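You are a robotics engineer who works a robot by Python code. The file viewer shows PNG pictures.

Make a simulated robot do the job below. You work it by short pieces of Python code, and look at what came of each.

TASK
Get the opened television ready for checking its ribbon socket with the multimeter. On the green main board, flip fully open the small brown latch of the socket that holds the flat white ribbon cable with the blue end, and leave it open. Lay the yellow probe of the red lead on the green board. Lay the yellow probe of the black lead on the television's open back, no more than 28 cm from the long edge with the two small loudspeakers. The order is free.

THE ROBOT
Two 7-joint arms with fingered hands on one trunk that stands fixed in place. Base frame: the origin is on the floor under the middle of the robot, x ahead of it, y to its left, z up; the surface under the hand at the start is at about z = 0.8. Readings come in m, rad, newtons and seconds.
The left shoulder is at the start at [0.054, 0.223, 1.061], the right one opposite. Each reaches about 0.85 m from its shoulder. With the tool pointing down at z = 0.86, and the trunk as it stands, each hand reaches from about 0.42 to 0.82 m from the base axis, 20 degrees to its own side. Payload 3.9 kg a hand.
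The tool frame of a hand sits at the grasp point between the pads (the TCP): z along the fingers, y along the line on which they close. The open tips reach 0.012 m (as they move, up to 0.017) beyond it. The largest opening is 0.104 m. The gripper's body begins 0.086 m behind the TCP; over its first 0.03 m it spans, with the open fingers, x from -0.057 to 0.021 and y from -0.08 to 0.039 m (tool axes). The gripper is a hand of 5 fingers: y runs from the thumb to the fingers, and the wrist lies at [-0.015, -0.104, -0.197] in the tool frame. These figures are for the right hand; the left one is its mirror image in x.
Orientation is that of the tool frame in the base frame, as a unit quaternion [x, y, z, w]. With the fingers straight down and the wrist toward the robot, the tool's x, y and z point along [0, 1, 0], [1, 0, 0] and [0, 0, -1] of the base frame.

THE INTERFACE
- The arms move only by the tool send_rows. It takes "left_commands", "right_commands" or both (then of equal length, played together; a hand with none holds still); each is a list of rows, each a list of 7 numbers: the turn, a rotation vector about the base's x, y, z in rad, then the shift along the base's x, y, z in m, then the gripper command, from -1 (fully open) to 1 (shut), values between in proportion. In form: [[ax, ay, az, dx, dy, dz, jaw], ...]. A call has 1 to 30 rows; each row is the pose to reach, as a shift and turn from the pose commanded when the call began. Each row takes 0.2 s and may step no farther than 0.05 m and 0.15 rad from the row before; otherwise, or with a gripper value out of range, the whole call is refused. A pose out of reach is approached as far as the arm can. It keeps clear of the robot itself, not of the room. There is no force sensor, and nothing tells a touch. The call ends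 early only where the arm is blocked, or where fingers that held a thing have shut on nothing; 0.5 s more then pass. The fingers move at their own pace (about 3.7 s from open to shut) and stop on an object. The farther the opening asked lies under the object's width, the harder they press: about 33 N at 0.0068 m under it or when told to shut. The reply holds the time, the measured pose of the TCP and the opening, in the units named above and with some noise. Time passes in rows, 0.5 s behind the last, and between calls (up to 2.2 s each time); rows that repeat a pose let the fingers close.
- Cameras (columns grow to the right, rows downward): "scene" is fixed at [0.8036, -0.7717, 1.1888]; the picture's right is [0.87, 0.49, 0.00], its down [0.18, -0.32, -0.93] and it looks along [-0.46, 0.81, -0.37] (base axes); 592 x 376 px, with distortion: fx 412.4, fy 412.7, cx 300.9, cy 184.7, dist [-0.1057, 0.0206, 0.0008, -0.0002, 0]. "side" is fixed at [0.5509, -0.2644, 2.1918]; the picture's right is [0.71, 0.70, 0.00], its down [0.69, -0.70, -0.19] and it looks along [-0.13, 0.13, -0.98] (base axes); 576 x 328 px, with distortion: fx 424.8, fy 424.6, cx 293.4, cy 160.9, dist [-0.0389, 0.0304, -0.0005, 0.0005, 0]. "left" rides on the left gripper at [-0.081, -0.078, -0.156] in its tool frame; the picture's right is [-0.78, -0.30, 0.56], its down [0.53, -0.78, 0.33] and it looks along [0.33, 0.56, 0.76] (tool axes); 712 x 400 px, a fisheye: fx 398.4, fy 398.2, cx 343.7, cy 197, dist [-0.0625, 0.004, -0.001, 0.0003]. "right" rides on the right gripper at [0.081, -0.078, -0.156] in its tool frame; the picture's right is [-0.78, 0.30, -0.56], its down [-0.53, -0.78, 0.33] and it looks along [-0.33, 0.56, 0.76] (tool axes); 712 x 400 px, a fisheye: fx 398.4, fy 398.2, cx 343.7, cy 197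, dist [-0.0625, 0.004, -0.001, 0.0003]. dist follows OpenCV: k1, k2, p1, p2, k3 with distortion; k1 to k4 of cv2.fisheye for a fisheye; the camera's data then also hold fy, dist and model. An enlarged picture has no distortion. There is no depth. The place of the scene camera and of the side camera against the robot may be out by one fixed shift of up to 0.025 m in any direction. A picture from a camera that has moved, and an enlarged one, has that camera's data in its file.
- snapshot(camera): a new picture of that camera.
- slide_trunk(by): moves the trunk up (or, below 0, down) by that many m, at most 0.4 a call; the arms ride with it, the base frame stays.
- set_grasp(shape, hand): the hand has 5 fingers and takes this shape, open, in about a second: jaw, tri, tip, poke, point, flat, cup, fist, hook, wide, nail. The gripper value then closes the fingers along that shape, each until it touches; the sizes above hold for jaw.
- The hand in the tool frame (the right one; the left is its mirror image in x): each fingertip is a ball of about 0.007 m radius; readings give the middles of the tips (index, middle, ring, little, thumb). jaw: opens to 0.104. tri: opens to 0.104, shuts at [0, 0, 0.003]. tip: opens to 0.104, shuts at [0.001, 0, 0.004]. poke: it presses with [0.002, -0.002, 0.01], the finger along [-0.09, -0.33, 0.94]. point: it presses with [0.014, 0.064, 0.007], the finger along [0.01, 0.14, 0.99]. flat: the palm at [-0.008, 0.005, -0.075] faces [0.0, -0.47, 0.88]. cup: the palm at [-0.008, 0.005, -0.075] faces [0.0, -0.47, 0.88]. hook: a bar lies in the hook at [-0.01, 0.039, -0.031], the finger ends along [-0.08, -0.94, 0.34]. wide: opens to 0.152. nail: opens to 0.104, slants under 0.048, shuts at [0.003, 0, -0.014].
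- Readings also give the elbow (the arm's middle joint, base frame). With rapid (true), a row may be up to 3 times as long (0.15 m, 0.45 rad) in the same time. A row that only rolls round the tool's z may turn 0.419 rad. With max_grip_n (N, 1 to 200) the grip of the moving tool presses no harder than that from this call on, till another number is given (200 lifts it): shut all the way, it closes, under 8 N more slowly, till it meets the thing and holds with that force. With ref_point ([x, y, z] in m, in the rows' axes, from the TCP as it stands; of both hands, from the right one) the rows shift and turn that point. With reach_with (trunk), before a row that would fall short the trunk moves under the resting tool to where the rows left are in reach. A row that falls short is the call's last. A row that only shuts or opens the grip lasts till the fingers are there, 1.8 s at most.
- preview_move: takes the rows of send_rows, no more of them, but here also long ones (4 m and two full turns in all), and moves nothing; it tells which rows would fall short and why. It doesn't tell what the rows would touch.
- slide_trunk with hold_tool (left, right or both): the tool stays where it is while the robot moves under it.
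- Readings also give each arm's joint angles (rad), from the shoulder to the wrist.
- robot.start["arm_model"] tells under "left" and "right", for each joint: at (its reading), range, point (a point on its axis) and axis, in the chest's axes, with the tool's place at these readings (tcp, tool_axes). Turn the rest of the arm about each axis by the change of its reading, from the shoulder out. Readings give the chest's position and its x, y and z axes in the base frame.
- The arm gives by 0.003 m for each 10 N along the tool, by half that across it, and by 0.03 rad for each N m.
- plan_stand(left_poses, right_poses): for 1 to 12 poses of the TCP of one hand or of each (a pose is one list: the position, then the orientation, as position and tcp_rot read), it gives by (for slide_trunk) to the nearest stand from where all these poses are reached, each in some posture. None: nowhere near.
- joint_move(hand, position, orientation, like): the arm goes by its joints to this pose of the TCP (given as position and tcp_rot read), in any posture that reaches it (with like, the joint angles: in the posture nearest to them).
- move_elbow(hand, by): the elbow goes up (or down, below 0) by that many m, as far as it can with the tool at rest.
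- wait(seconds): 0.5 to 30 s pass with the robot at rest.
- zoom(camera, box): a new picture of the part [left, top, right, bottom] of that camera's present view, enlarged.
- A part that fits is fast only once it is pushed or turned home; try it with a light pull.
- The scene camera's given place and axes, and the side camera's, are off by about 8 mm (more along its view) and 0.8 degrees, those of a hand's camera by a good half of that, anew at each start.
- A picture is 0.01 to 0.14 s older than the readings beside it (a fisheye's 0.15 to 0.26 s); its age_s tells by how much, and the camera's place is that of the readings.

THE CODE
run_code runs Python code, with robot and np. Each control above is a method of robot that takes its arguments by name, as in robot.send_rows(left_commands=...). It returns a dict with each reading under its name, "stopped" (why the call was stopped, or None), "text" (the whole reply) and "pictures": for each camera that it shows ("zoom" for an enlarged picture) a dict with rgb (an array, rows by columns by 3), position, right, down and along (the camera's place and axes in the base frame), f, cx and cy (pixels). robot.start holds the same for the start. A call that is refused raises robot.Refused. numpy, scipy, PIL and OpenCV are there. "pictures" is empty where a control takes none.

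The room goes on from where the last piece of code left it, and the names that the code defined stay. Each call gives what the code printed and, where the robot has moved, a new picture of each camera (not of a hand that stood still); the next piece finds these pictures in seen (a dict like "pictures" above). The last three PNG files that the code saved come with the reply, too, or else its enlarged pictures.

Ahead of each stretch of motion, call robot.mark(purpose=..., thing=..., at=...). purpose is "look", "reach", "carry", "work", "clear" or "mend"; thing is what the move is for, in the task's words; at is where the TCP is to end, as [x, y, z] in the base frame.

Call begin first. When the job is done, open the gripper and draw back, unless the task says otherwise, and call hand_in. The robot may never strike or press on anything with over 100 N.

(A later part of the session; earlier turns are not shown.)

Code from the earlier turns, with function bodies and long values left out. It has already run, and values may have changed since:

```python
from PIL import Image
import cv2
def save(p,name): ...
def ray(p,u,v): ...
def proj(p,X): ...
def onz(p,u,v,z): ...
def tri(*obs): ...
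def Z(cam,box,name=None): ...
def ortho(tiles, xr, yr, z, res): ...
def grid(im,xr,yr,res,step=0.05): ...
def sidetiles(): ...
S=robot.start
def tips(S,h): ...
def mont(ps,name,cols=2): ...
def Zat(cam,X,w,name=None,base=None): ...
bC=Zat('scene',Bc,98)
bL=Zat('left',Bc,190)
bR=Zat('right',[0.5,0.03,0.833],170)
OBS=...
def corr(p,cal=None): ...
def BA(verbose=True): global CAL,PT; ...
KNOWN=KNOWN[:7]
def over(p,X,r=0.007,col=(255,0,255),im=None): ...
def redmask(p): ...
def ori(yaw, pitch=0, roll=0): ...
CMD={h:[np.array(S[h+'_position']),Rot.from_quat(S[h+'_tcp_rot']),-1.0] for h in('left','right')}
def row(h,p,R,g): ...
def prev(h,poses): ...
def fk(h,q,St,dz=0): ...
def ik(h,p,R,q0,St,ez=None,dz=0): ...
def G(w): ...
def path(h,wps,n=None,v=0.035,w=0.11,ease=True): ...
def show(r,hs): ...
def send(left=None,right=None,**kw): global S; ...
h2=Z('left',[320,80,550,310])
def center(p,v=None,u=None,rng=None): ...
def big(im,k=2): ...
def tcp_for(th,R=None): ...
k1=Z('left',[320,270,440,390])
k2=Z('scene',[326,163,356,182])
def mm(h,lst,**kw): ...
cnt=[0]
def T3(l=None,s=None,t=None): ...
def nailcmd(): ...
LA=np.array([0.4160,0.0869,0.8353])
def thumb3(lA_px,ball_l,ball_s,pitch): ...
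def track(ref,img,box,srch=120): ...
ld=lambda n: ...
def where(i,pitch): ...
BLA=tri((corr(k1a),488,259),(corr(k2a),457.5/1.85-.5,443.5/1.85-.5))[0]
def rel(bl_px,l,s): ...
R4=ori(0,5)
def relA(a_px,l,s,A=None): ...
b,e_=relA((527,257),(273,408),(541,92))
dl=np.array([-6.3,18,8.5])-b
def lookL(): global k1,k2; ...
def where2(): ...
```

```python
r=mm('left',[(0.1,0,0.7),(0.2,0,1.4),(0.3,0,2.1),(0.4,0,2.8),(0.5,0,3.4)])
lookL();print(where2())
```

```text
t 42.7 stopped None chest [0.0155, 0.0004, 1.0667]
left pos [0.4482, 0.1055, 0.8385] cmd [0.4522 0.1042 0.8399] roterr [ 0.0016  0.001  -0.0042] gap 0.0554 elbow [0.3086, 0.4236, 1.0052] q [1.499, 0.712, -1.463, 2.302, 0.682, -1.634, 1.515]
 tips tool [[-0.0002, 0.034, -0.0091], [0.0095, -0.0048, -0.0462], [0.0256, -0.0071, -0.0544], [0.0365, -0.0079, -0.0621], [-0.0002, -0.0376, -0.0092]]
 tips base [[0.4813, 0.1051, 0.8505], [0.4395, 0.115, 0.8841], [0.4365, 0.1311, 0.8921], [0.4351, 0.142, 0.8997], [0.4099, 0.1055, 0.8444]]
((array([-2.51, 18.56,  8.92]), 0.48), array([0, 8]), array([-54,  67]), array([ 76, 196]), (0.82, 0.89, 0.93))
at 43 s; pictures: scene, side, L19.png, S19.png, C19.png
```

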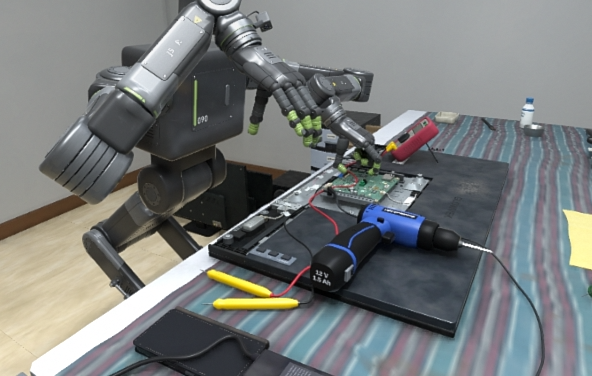

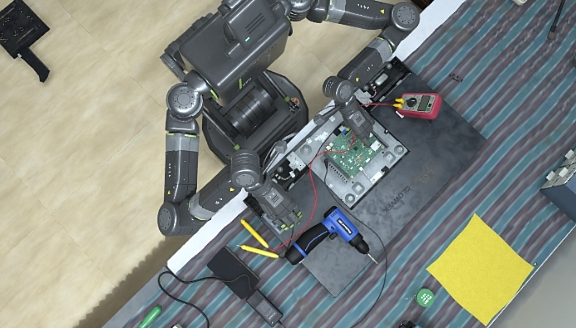

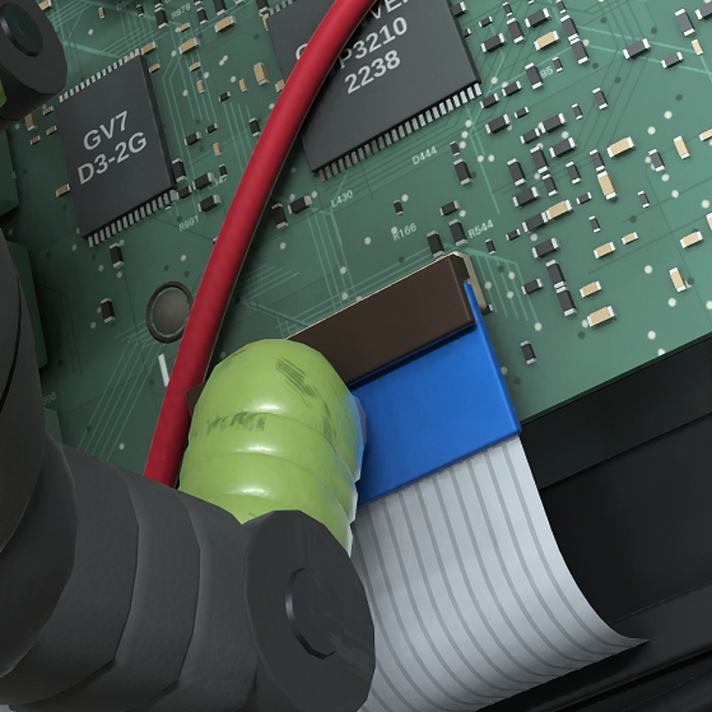

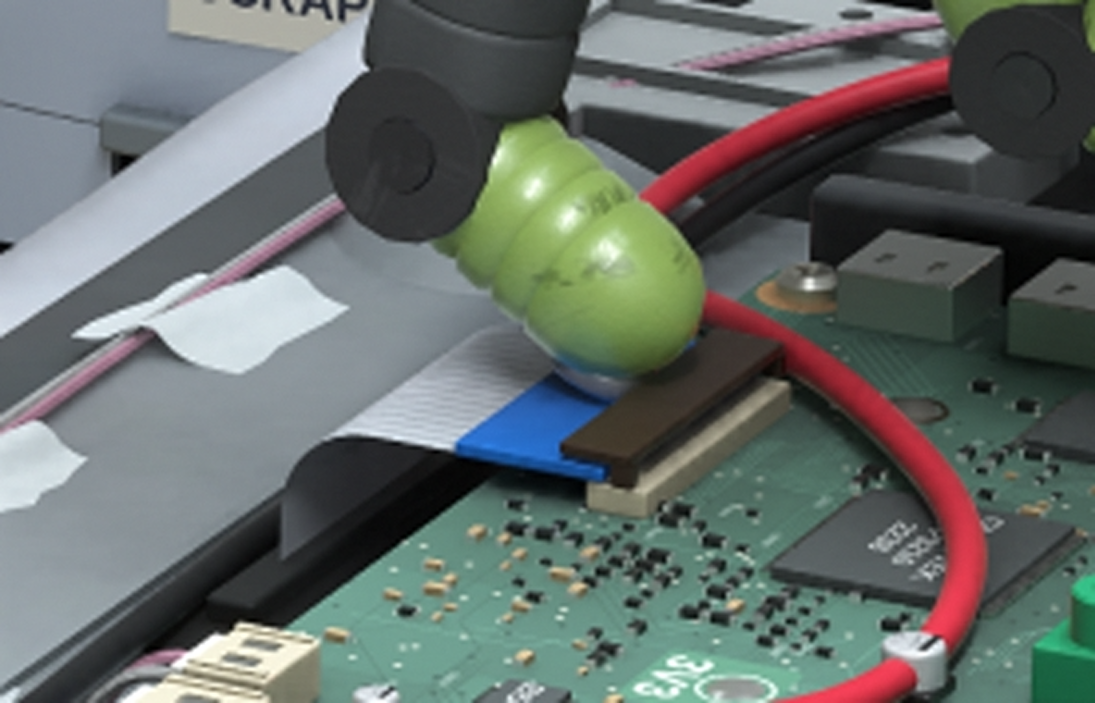

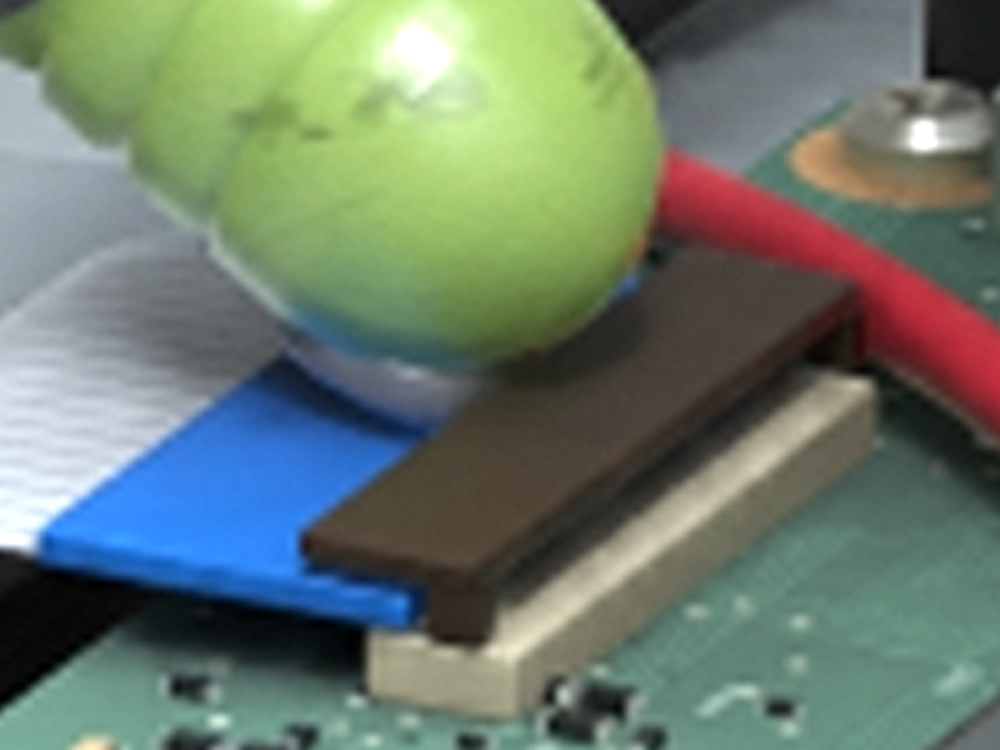

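```python
def dif(a,b,k=4): return np.clip(128+k*(ld(a).astype(int)-ld(b).astype(int)),0,255).astype(np.uint8)
mont([dif('C18.png','C17.png'),dif('C19.png','C18.png')],'g1.png')
Image.fromarray(cv2.resize(ld('g1.png'),None,fx=0.7,fy=0.7)).save('g2.png')
```

```text
at 43 s; pictures: g1.png, g2.png
```

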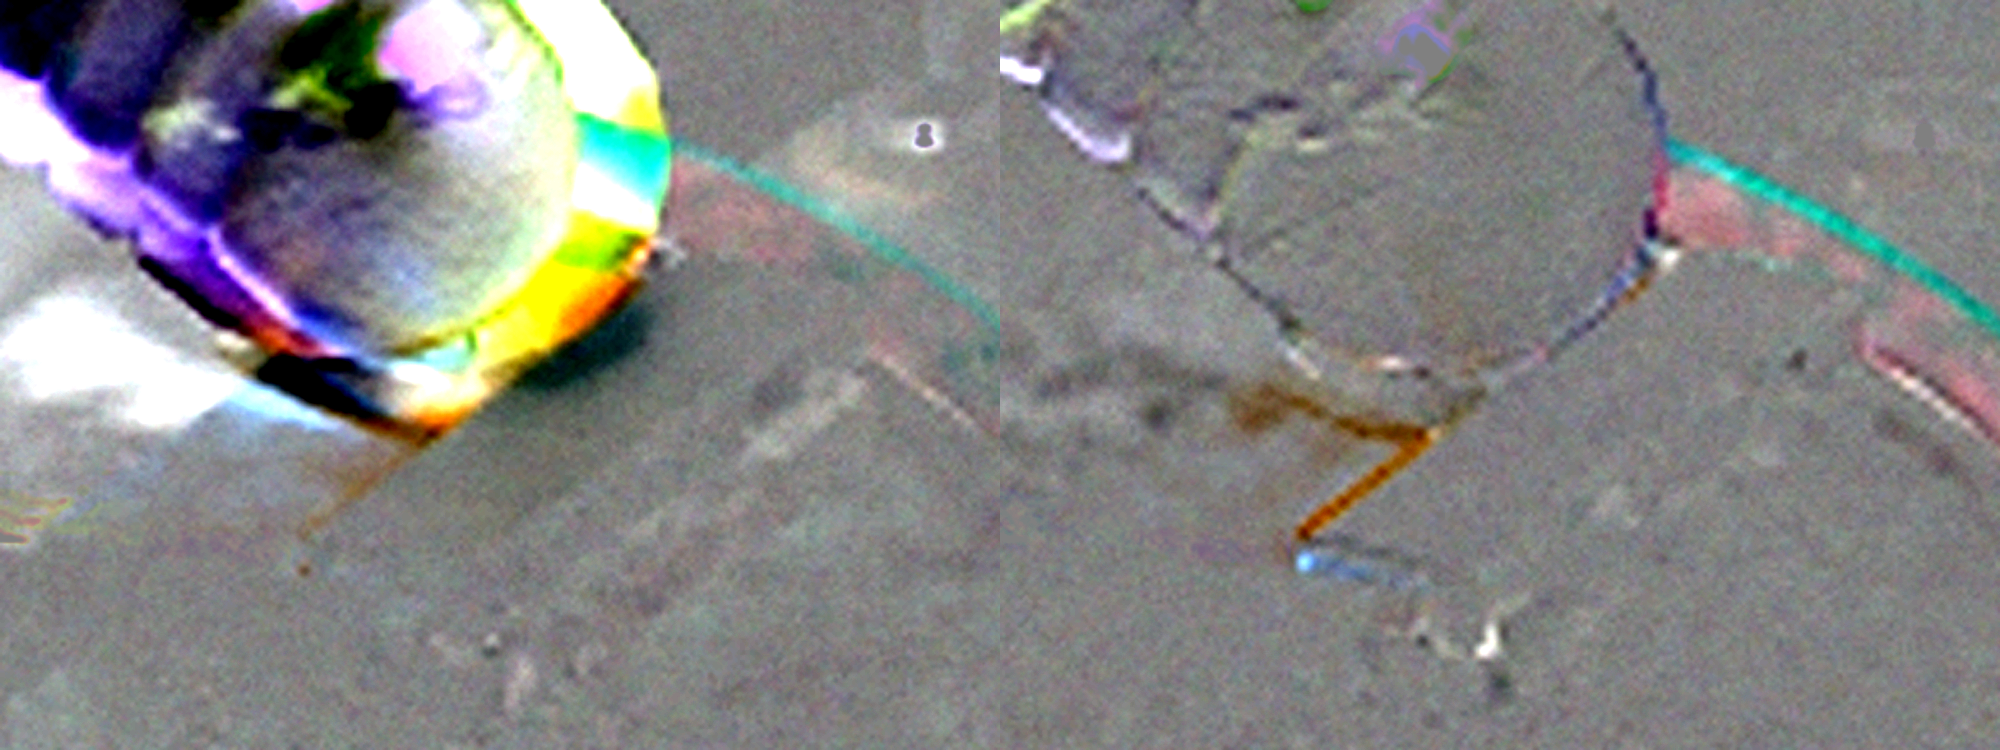

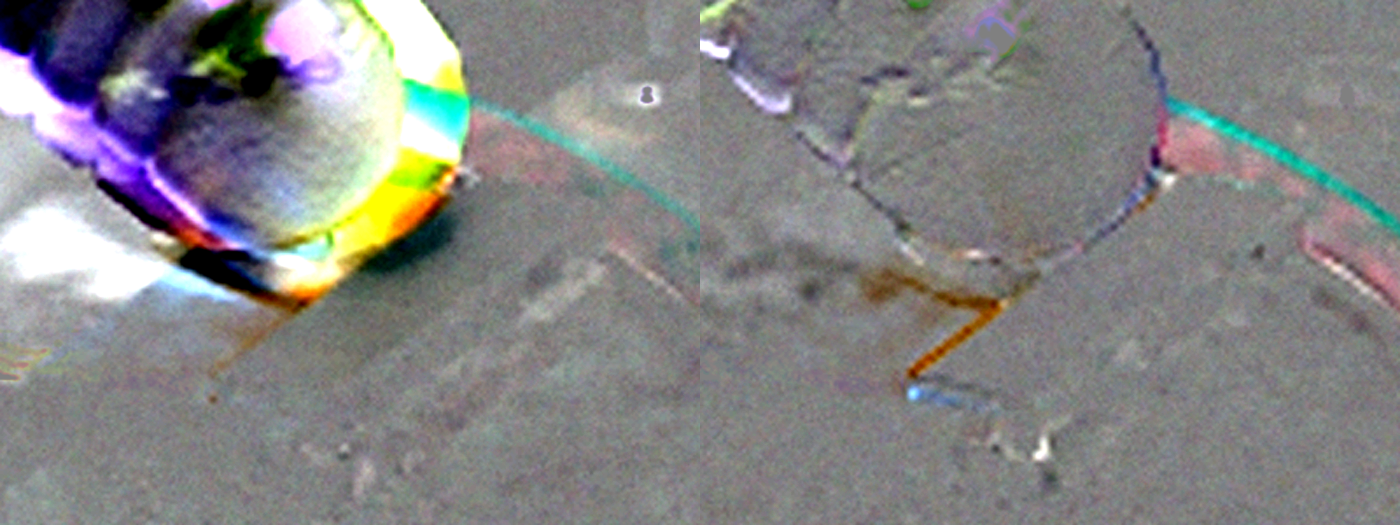

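```python
r=mm('left',[(0,0,0.6),(0,0,1.2),(0,0,1.8),(0,0,2.4),(0,0,3.0)])
lookL();print(where2())
```

```text
t 44.9 stopped None chest [0.016, -0.0, 1.0666]
left pos [0.4506, 0.1054, 0.8432] cmd [0.4522 0.1042 0.8429] roterr [-0.0028 -0.0033 -0.0001] gap 0.0544 elbow [0.3089, 0.4229, 1.0064] q [1.508, 0.714, -1.452, 2.307, 0.691, -1.641, 1.515]
 tips tool [[-0.0002, 0.034, -0.0091], [0.0095, -0.0048, -0.0462], [0.0256, -0.0071, -0.0544], [0.0365, -0.0079, -0.0621], [0.0004, -0.0354, -0.0098]]
 tips base [[0.4836, 0.1052, 0.8553], [0.4416, 0.115, 0.8887], [0.4386, 0.1312, 0.8967], [0.4371, 0.1421, 0.9042], [0.4145, 0.1058, 0.8498]]
((array([-2.01, 19.25, 13.58]), 0.92), array([ 5, -5]), array([-32,  59]), array([ 98, 138]), (0.9, 0.65, 0.98))
at 45 s; pictures: scene, left, side, L20.png, S20.png, C20.png
```

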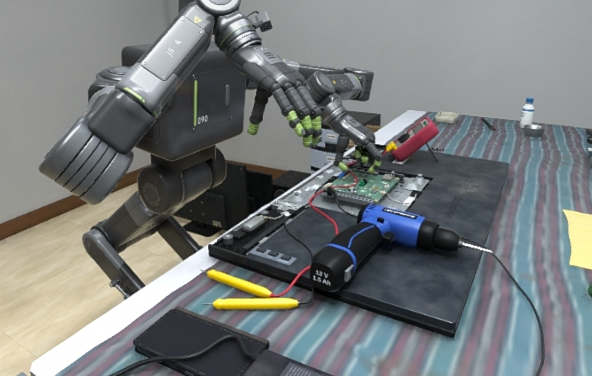

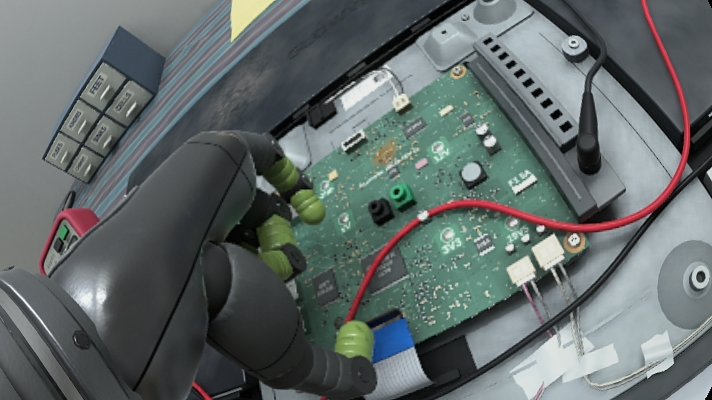

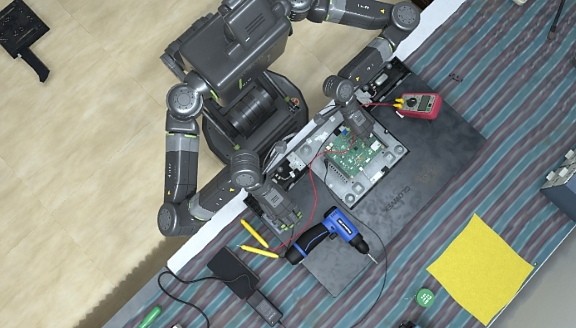

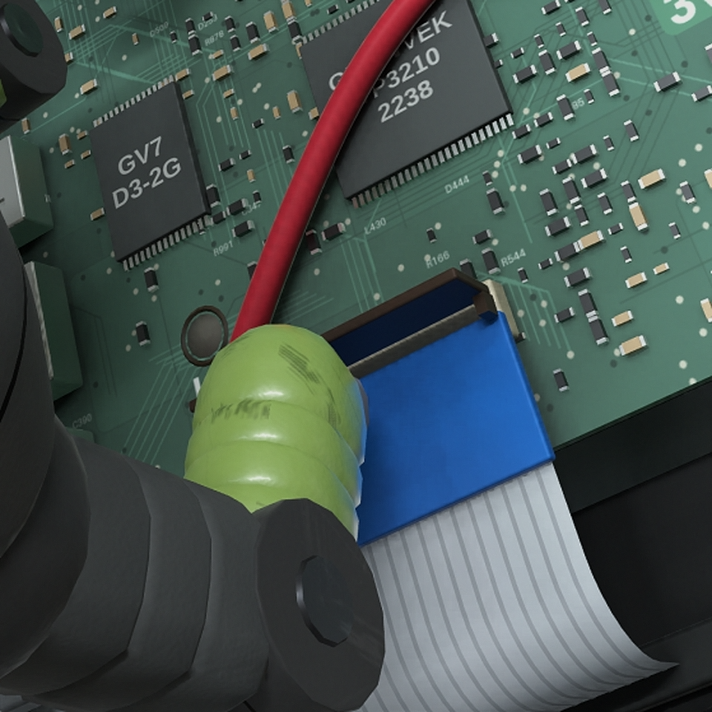

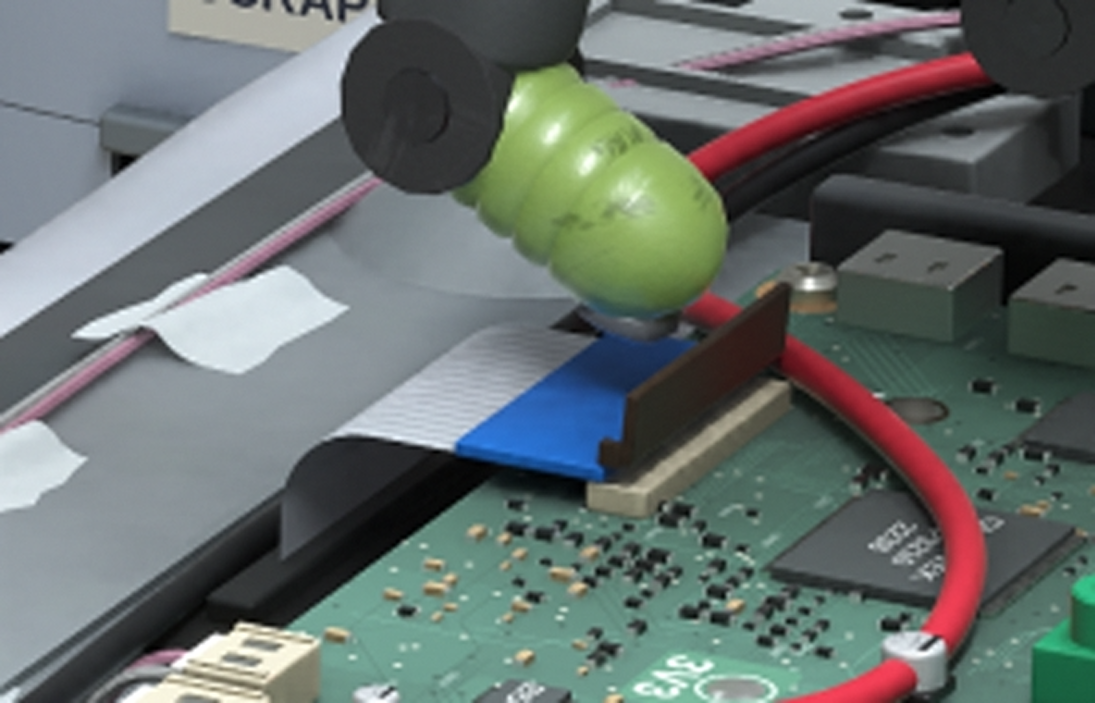

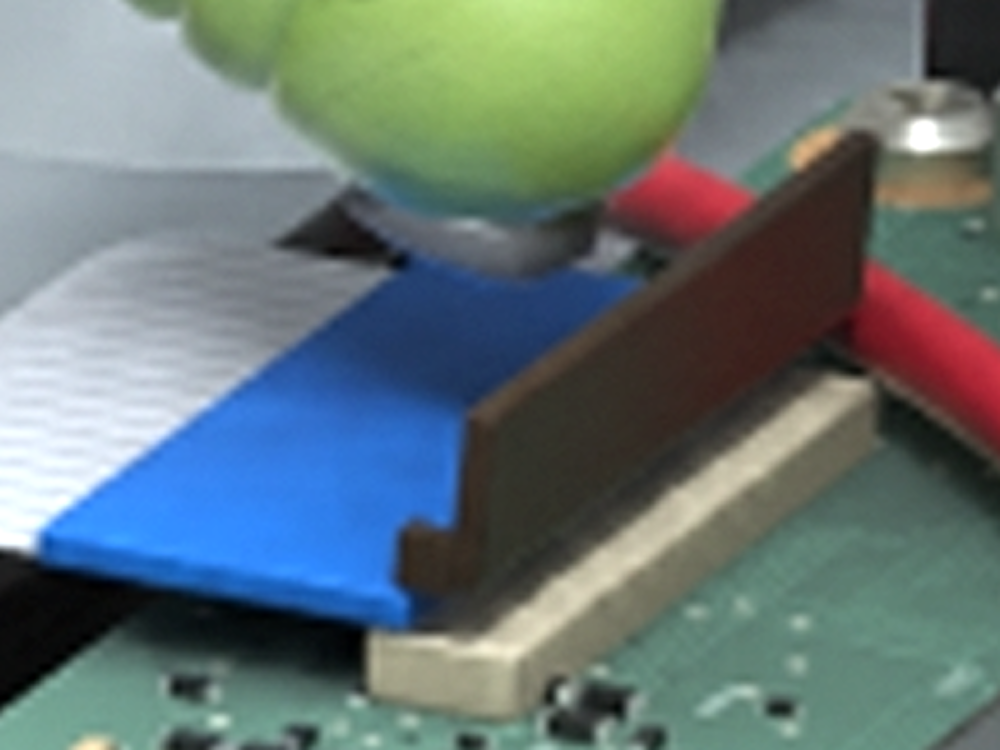

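```python
robot.mark(purpose='work',thing='small brown latch: push it fully open',at=(CMD['left'][0]+[0.0045,0,-0.0006]).round(4).tolist())
r=mm('left',[(1.6,0,-0.4),(3.0,0,-0.6),(3.9,0,-0.6),(4.5,0,-0.6)])
lookL();print(where2())
```

```text
t 45.9 stopped None chest [0.016, -0.0, 1.0666]
left pos [0.4538, 0.1042, 0.8422] cmd [0.4567 0.1042 0.8423] roterr [-0.0028 -0.0033 -0.0015] gap 0.0544 elbow [0.3096, 0.4212, 1.0064] q [1.504, 0.709, -1.452, 2.293, 0.689, -1.634, 1.508]
 tips tool [[-0.0002, 0.034, -0.0091], [0.0095, -0.0048, -0.0462], [0.0256, -0.0071, -0.0544], [0.0365, -0.0079, -0.0621], [-0.0003, -0.036, -0.0093]]
 tips base [[0.4868, 0.104, 0.8543], [0.4449, 0.1138, 0.8878], [0.4419, 0.13, 0.8957], [0.4404, 0.1409, 0.9032], [0.4171, 0.104, 0.8482]]
((array([ 0.46, 18.61, 11.67]), 1.4), array([5, 0]), array([-42,  84]), array([124, 161]), (0.9, 0.64, 0.97))
at 46 s; pictures: scene, left, side, L21.png, S21.png, C21.png
```

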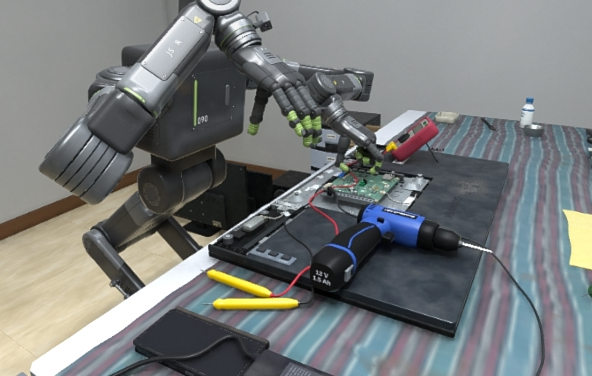

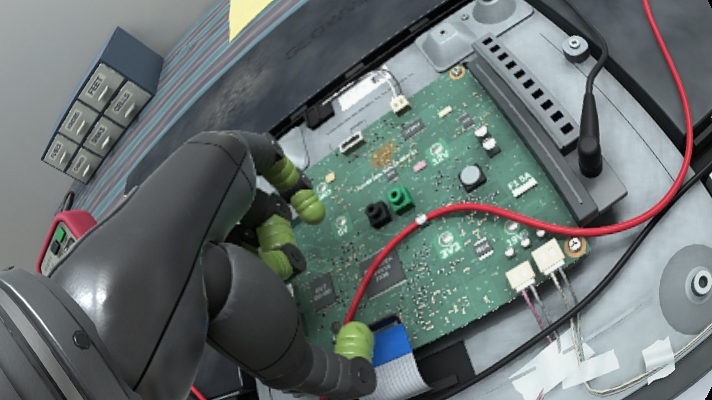

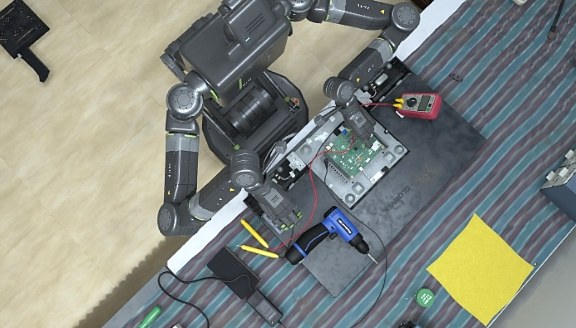

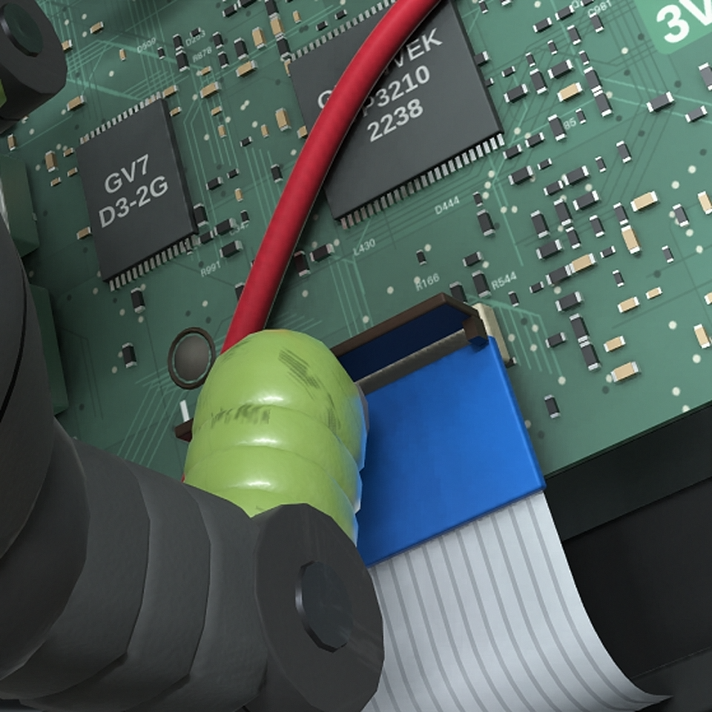

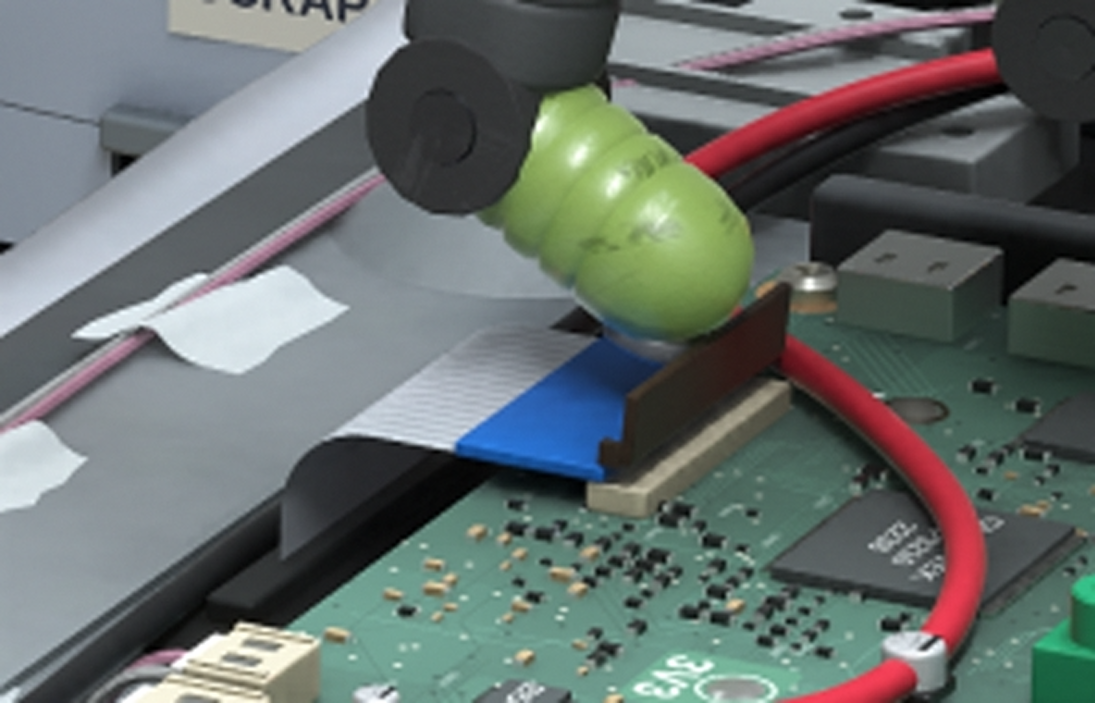

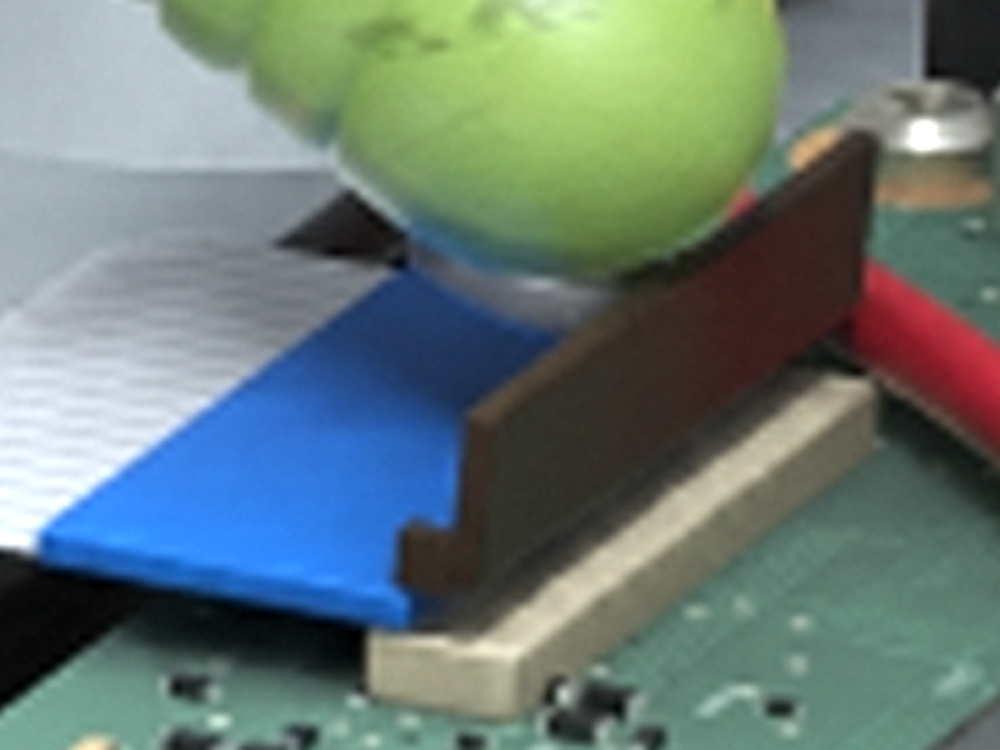

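```python
print('ball',relA((543,486),(278,408),(665,253),BLA))
print('top near front',relA((543,486),(444,302),(628,392),BLA),'top near back',relA((543,486),(440,292),(638,395),BLA))
print('top far front',relA((543,486),(178,438),(781,281),BLA))
print('bottom near back',relA((543,486),(481,311),(630,469),BLA))
Image.fromarray(dif('C21.png','C20.png',6)).save('g1.png')
```

```text
ball (array([ 2.17, 16.91, 13.16]), 0.29)
top near front (array([6.29, 0.1 , 6.08]), 0.12) top near back (array([7.32, 0.14, 5.99]), 0.06)
top far front (array([ 6.91, 33.29,  5.97]), 0.19)
bottom near back (array([ 6.68, -0.08, -1.25]), 0.2)
at 46 s; pictures: g1.png
```

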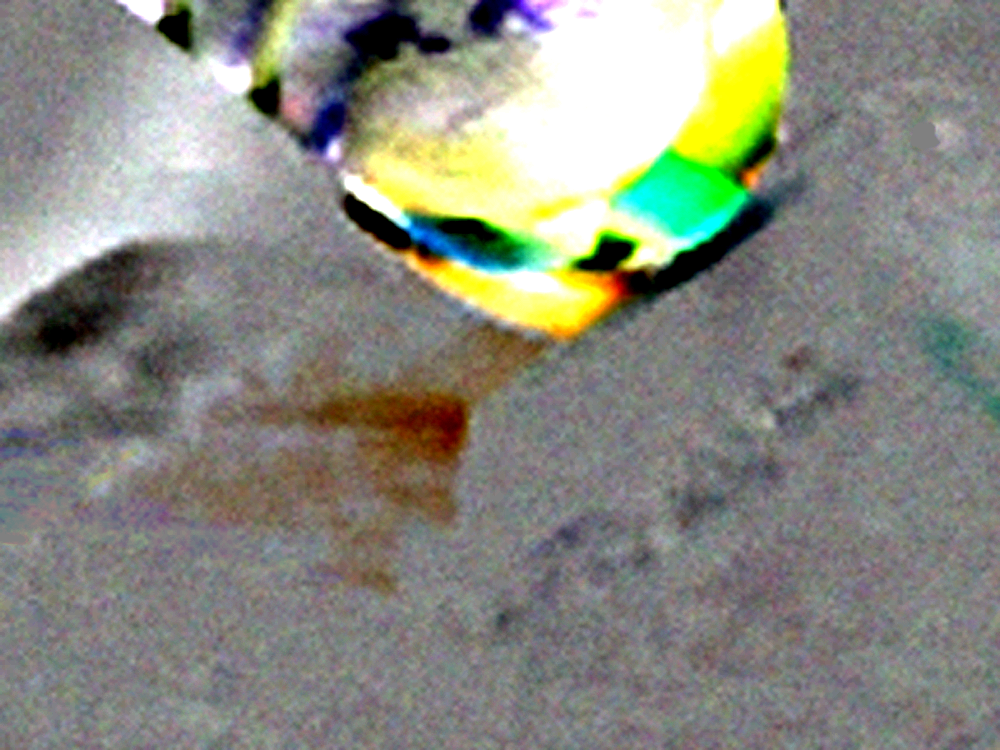

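```python
p0=CMD['left'][0]
robot.mark(purpose='clear',thing='small brown latch',at=[0.47,0.29,1.05])
r=send(left=path('left',[(p0+[-0.004,0,0.003],R4,G(0.055)),(p0+[-0.005,0.002,0.04],R4,G(0.06)),([0.455,0.18,1.0],ori(-5,10),G(0.09)),([0.47,0.29,1.05],ori(-10,15),-1)],n=13))
robot.mark(purpose='reach',thing='yellow probe of the red lead',at=[0.452,-0.3526,0.85])
r=robot.set_grasp(shape='tri',hand='right')
r=send(right=path('right',[([0.45,-0.325,0.94],ori(65),G(0.05)),([0.452,-0.3526,0.85],ori(90),G(0.031))],n=18))
g1=Zat('right',[0.45,-0.352,0.815],250,'g1.png'); g2=Zat('scene',[0.45,-0.352,0.825],130)
Image.fromarray(big(over(g2,tips(S,'right')[[0,1,4]]),1.7)).save('g2.png')
print({n:proj(corr(g1),PT[n])[0].round(0).tolist() for n in('rtail','btail','btip','bbase','rbase','keyp')})
```

```text
t 49.6 stopped None chest [0.0146, 0.0005, 1.0689]
left pos [0.4681, 0.2902, 1.0493] cmd [0.47 0.29 1.05] roterr [-0.0002  0.0027  0.0045] gap 0.0996 elbow [0.1478, 0.5383, 1.0725] q [1.723, 1.328, -0.993, 2.194, 1.326, -1.34, 0.703]
 tips tool [[0.0002, 0.0538, 0.0037], [0.0095, -0.0048, -0.0462], [0.0256, -0.0071, -0.0544], [0.0365, -0.0079, -0.0621], [0.0, -0.059, 0.0012]]
 tips base [[0.5203, 0.2814, 1.0595], [0.4535, 0.3024, 1.0927], [0.4519, 0.319, 1.1], [0.4511, 0.3302, 1.1073], [0.4122, 0.2998, 1.033]]
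t 55.2 stopped None chest [0.0166, -0.0008, 1.0658]
right pos [0.452, -0.353, 0.8513] cmd [ 0.452  -0.3526  0.85  ] roterr [ 0.006  0.    -0.002] gap 0.0312 elbow [0.1764, -0.5153, 0.9745] q [1.019, 1.141, -0.641, 1.574, 1.913, -1.623, -1.206]
 tips tool [[0.0085, 0.0223, 0.0038], [-0.0088, 0.0226, 0.0042], [-0.025, -0.0067, -0.055], [-0.0371, -0.0073, -0.0622], [0.0, -0.0228, 0.0035]]
 tips base [[0.4435, -0.3307, 0.8476], [0.4608, -0.3304, 0.8472], [0.477, -0.3601, 0.9063], [0.4891, -0.3607, 0.9135], [0.452, -0.3758, 0.8477]]
{'rtail': [518.0, 397.0], 'btail': [647.0, 460.0], 'btip': [89.0, 559.0], 'bbase': [189.0, 543.0], 'rbase': [54.0, 132.0], 'keyp': [612.0, 192.0]}
at 55 s; pictures: scene, right, left, side, g1.png, g2.png
```

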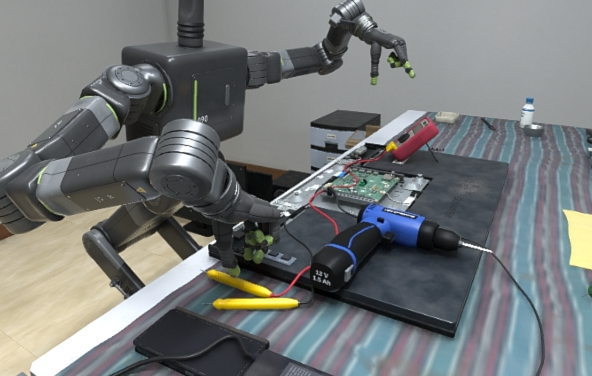

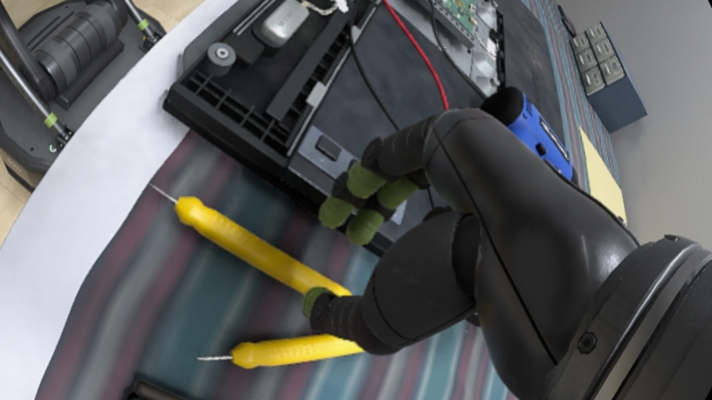

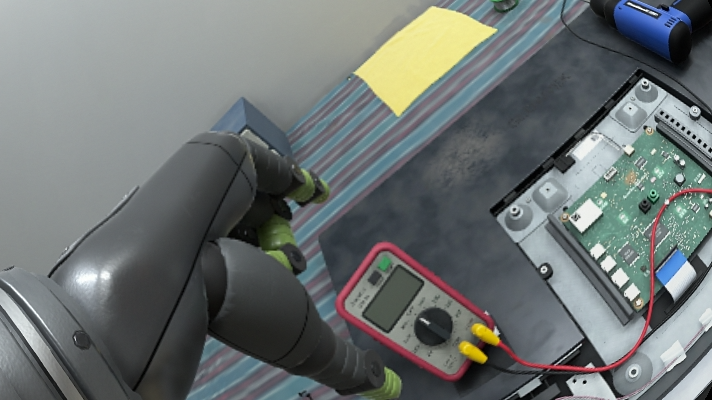

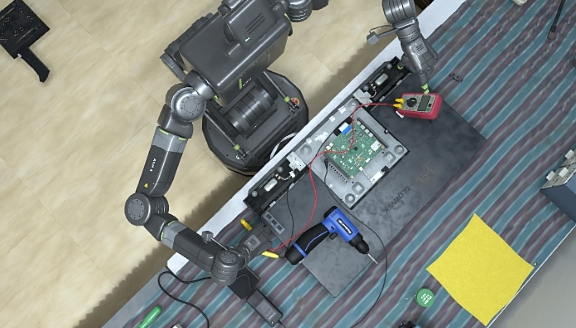

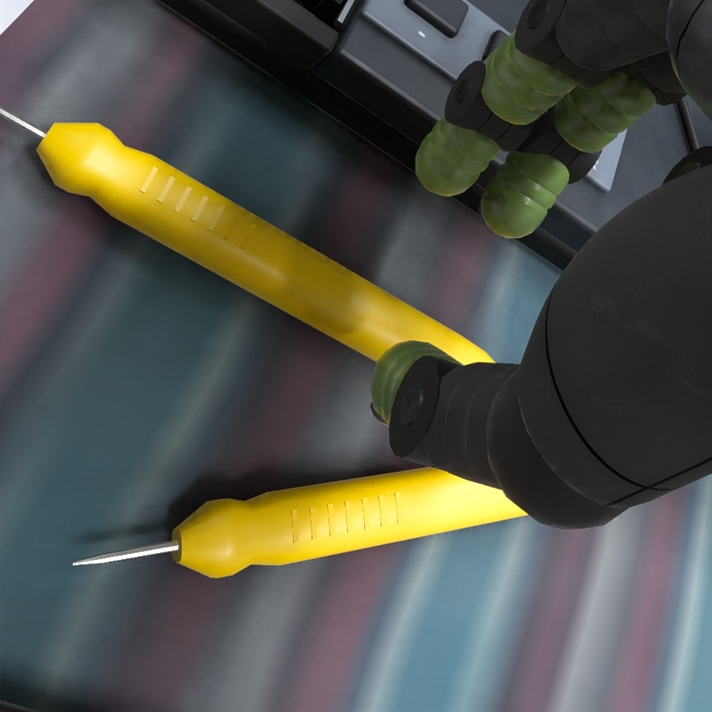

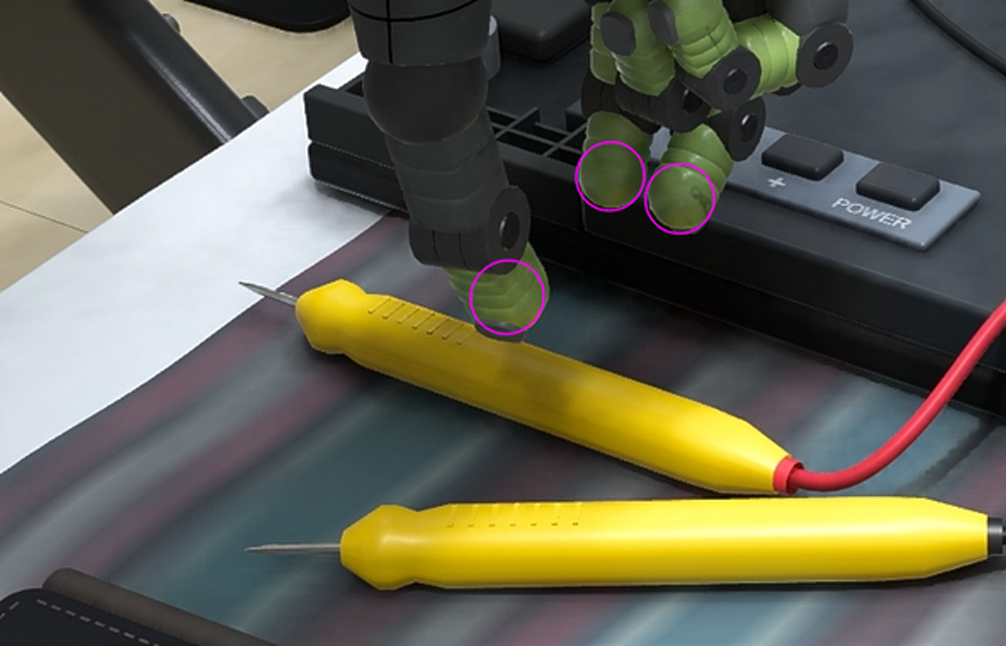

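```python
OBS['rbase']+=[(g1,44,135)];OBS['btip']+=[(g1,73,564)];OBS['bbase']+=[(g1,177,546)]
t_=tips(S,'right')
KNOWN+=[(g1,447,164,t_[0],.001),(g1,513,206,t_[1],.001),(g1,415,384,t_[4],.001),(g2,612/1.7,176/1.7,t_[0],.001),(g2,682/1.7,196/1.7,t_[1],.001),(g2,511/1.7,292/1.7,t_[4],.001)]
BA()
print('bracket far',tri((corr(h2),352,120),(corr(bL),358,98),(corr(bR),442,410)),'near',tri((corr(h2),587,474),(corr(bL),598,323),(corr(bR),215,597)))
print('conn',tri((corr(h2),170,202),(corr(bL),217,126),(corr(bR),333,319),(corr(bC),432,241)))
T1=[Z('side',[u,v,u+96,v+55]) for u in(250,330) for v in(100,148,196)]
xr,yr=(0.32,0.62),(-0.33,0.22)
im=grid(ortho([corr(t) for t in T1],xr,yr,0.833,0.00036),xr,yr,0.00036)
def px(p): return (int((yr[1]-p[1])/0.00036),int((xr[1]-p[0])/0.00036))
c0=np.array([0.507,0.050]);a=np.radians(10);ax=np.array([-np.sin(a),np.cos(a)]);nn=np.array([np.cos(a),np.sin(a)])
cv2.polylines(im,[np.array([px(c0+ax*s+nn*t) for s,t in((-.047,.003),(-.03,.007),(.072,.007),(.079,0),(.097,0),(.079,0),(.072,-.007),(-.03,-.007),(-.047,-.003))])],True,(255,255,0),1)
for s,t in((0,-.019),(.0085,.018),(-.0088,.018)): cv2.circle(im,px(c0+ax*s+nn*t),21,(255,0,255),1)
Image.fromarray(im).save('o.png')
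```

```text
{'scene': array([-0.0063, -0.0073,  0.0148, -0.0086, -0.0047,  0.0029]), 'side': array([-0.0043, -0.0073,  0.0007, -0.0064,  0.0014, -0.0205]), 'left': array([-0.0029,  0.0045,  0.004 ,  0.001 , -0.0032, -0.0024]), 'right': array([-0.0068, -0.005 ,  0.0004,  0.004 ,  0.0046,  0.0011])} [-0.0042 -0.0055  0.0076] 37.66648205699903
sFR [0.5341 0.0019 0.8298] [0.6 0.6 0.7] [1.2 0.3 0.5 0.2 0.3]
sFL [0.537  0.1471 0.8308] [0.8 0.9 0.9] [0.3 0.1 0.2 0.3]
sNR [0.4105 0.004  0.831 ] [0.6 0.7 1.3] [0.3 0.1 0.2 0.1]
sNL [0.4133 0.1495 0.8306] [0.7 0.8 0.9] [0.3 0.3 0.2 0.4]
green [0.4774 0.0649 0.8401] [0.6 0.7 0.7] [0.3 0.2 0.7 0.4 0.2]
blackj [0.4777 0.079  0.8407] [0.6 0.7 0.8] [1.1 0.9 0.5 0.4 0.3]
L5 [0.4347 0.1244 0.8293] [0.7 0.8 0.9] [0.1 0.2 0.2]
standR [ 0.5048 -0.0673  0.8253] [0.6 0.6 0.7] [0.1 0.1 0.6 0.2]
padR [ 0.574  -0.0099  0.8287] [0.6 0.7 0.7] [0.2 0.5 0.3 0.1]
bossNL [0.3665 0.1893 0.8289] [0.9 1.1 1.2] [0.3 0.6]
lA [0.4155 0.0874 0.8362] [0.6 0.7 0.8] [0.3 0.1 0.2 0.1 0.1]
lB [0.4162 0.1213 0.8352] [0.7 0.7 0.8] [0.3 0.2 0.  0.2 0.3]
lC [0.4232 0.1209 0.8351] [0.7 0.7 0.9] [0.4 0.1 0.3 0.1]
rtail [ 0.4987 -0.3537  0.8075] [0.5 0.6 0.8] [0.4 0.5 0.2]
btail [ 0.544  -0.3509  0.8067] [0.5 0.6 0.8] [0.5 0.1 0.2]
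btip [ 0.4195 -0.4219  0.8067] [0.5 0.5 0.8] [0.4 0.3 0.1 0.3]
bbase [ 0.4358 -0.4129  0.8072] [0.5 0.5 0.8] [0.4 0.1 0.2 0.2]
rbase [ 0.3732 -0.3535  0.8077] [0.5 0.6 1. ] [0.3 0.3 0.1]
keyp [ 0.4973 -0.2984  0.827 ] [0.4 0.5 0.7] [1.8 0.6 0.4]
lD [0.4222 0.087  0.8355] [0.7 0.7 1. ] [0.  0.2 0.3]
blA [0.4049 0.0875 0.8336] [0.6 0.7 0.8] [0.2 0.  0.2 0.1 0.5]
blB [0.4061 0.122  0.8327] [0.7 0.9 0.9] [0.4 0.3]
[1.1 0.9 1.2 0.8 0.5 0.6 0.9 0.8 0.3 0.9 0.5 0.1 0.5]
bracket far (array([ 0.5218, -0.0093,  0.8367]), [0.0005525828054167794, 0.001143363161572532, 0.0015444579593417885]) near (array([ 0.4226, -0.0082,  0.8342]), [0.000883685818383057, 0.0004301476928450404, 0.0006095146923852914])
conn (array([0.5349, 0.0398, 0.8352]), [0.0005795428291256822, 0.001278317853447394, 0.0006671578037129306, 0.0007502654653790014])
at 55 s; pictures: o.png
```

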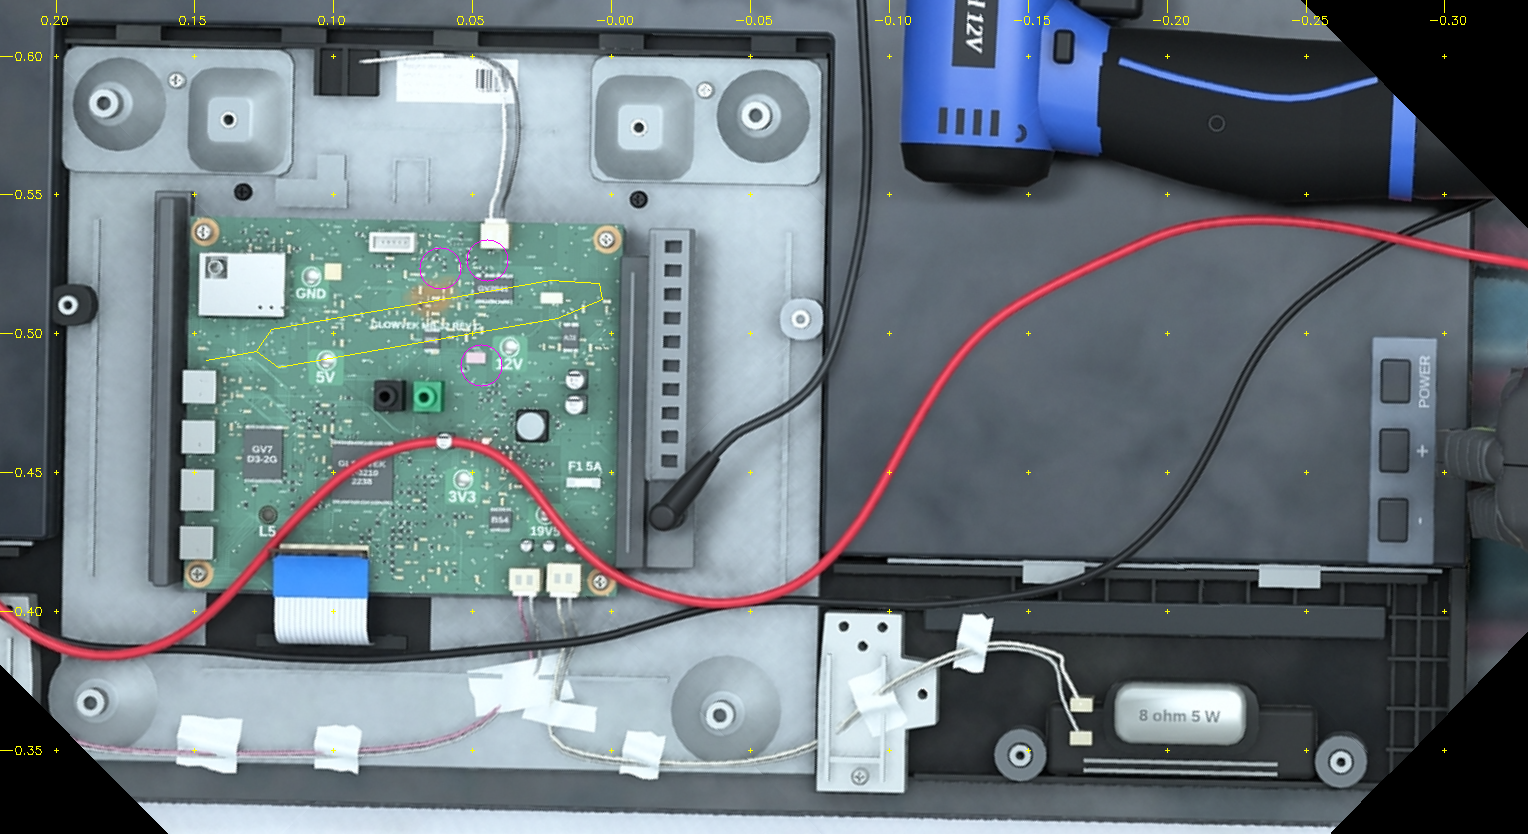

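```python
robot.mark(purpose='reach',thing='yellow probe of the red lead',at=[0.452,-0.3536,0.8135])
rows=path('right',[([0.452,-0.3536,0.8128],ori(90),G(0.028))],n=5)
rows+=[rows[-1][:6]+[1.0]]
r=send(right=rows,max_grip_n=10)
g1=Zat('right',[0.44,-0.352,0.81],220,'g1.png'); g2=Zat('scene',[0.45,-0.352,0.815],110);Image.fromarray(big(g2,1.7)).save('g2.png')
```

```text
t 58.1 stopped None chest [0.0165, -0.0007, 1.0658]
right pos [0.452, -0.3545, 0.8143] cmd [ 0.452  -0.3536  0.8128] roterr [ 0.006 -0.    -0.002] gap 0.0079 elbow [0.1727, -0.5164, 0.9653] q [0.941, 1.136, -0.649, 1.557, 1.887, -1.559, -1.269]
 tips tool [[0.0087, 0.009, 0.0039], [-0.009, 0.0095, 0.004], [-0.025, -0.0071, -0.0604], [-0.0355, -0.0085, -0.0658], [-0.0002, -0.0133, 0.0023]]
 tips base [[0.4433, -0.3455, 0.8105], [0.461, -0.345, 0.8104], [0.477, -0.362, 0.8747], [0.4875, -0.3635, 0.88], [0.4522, -0.3678, 0.8119]]
at 58 s; pictures: scene, right, side, g1.png, g2.png
```

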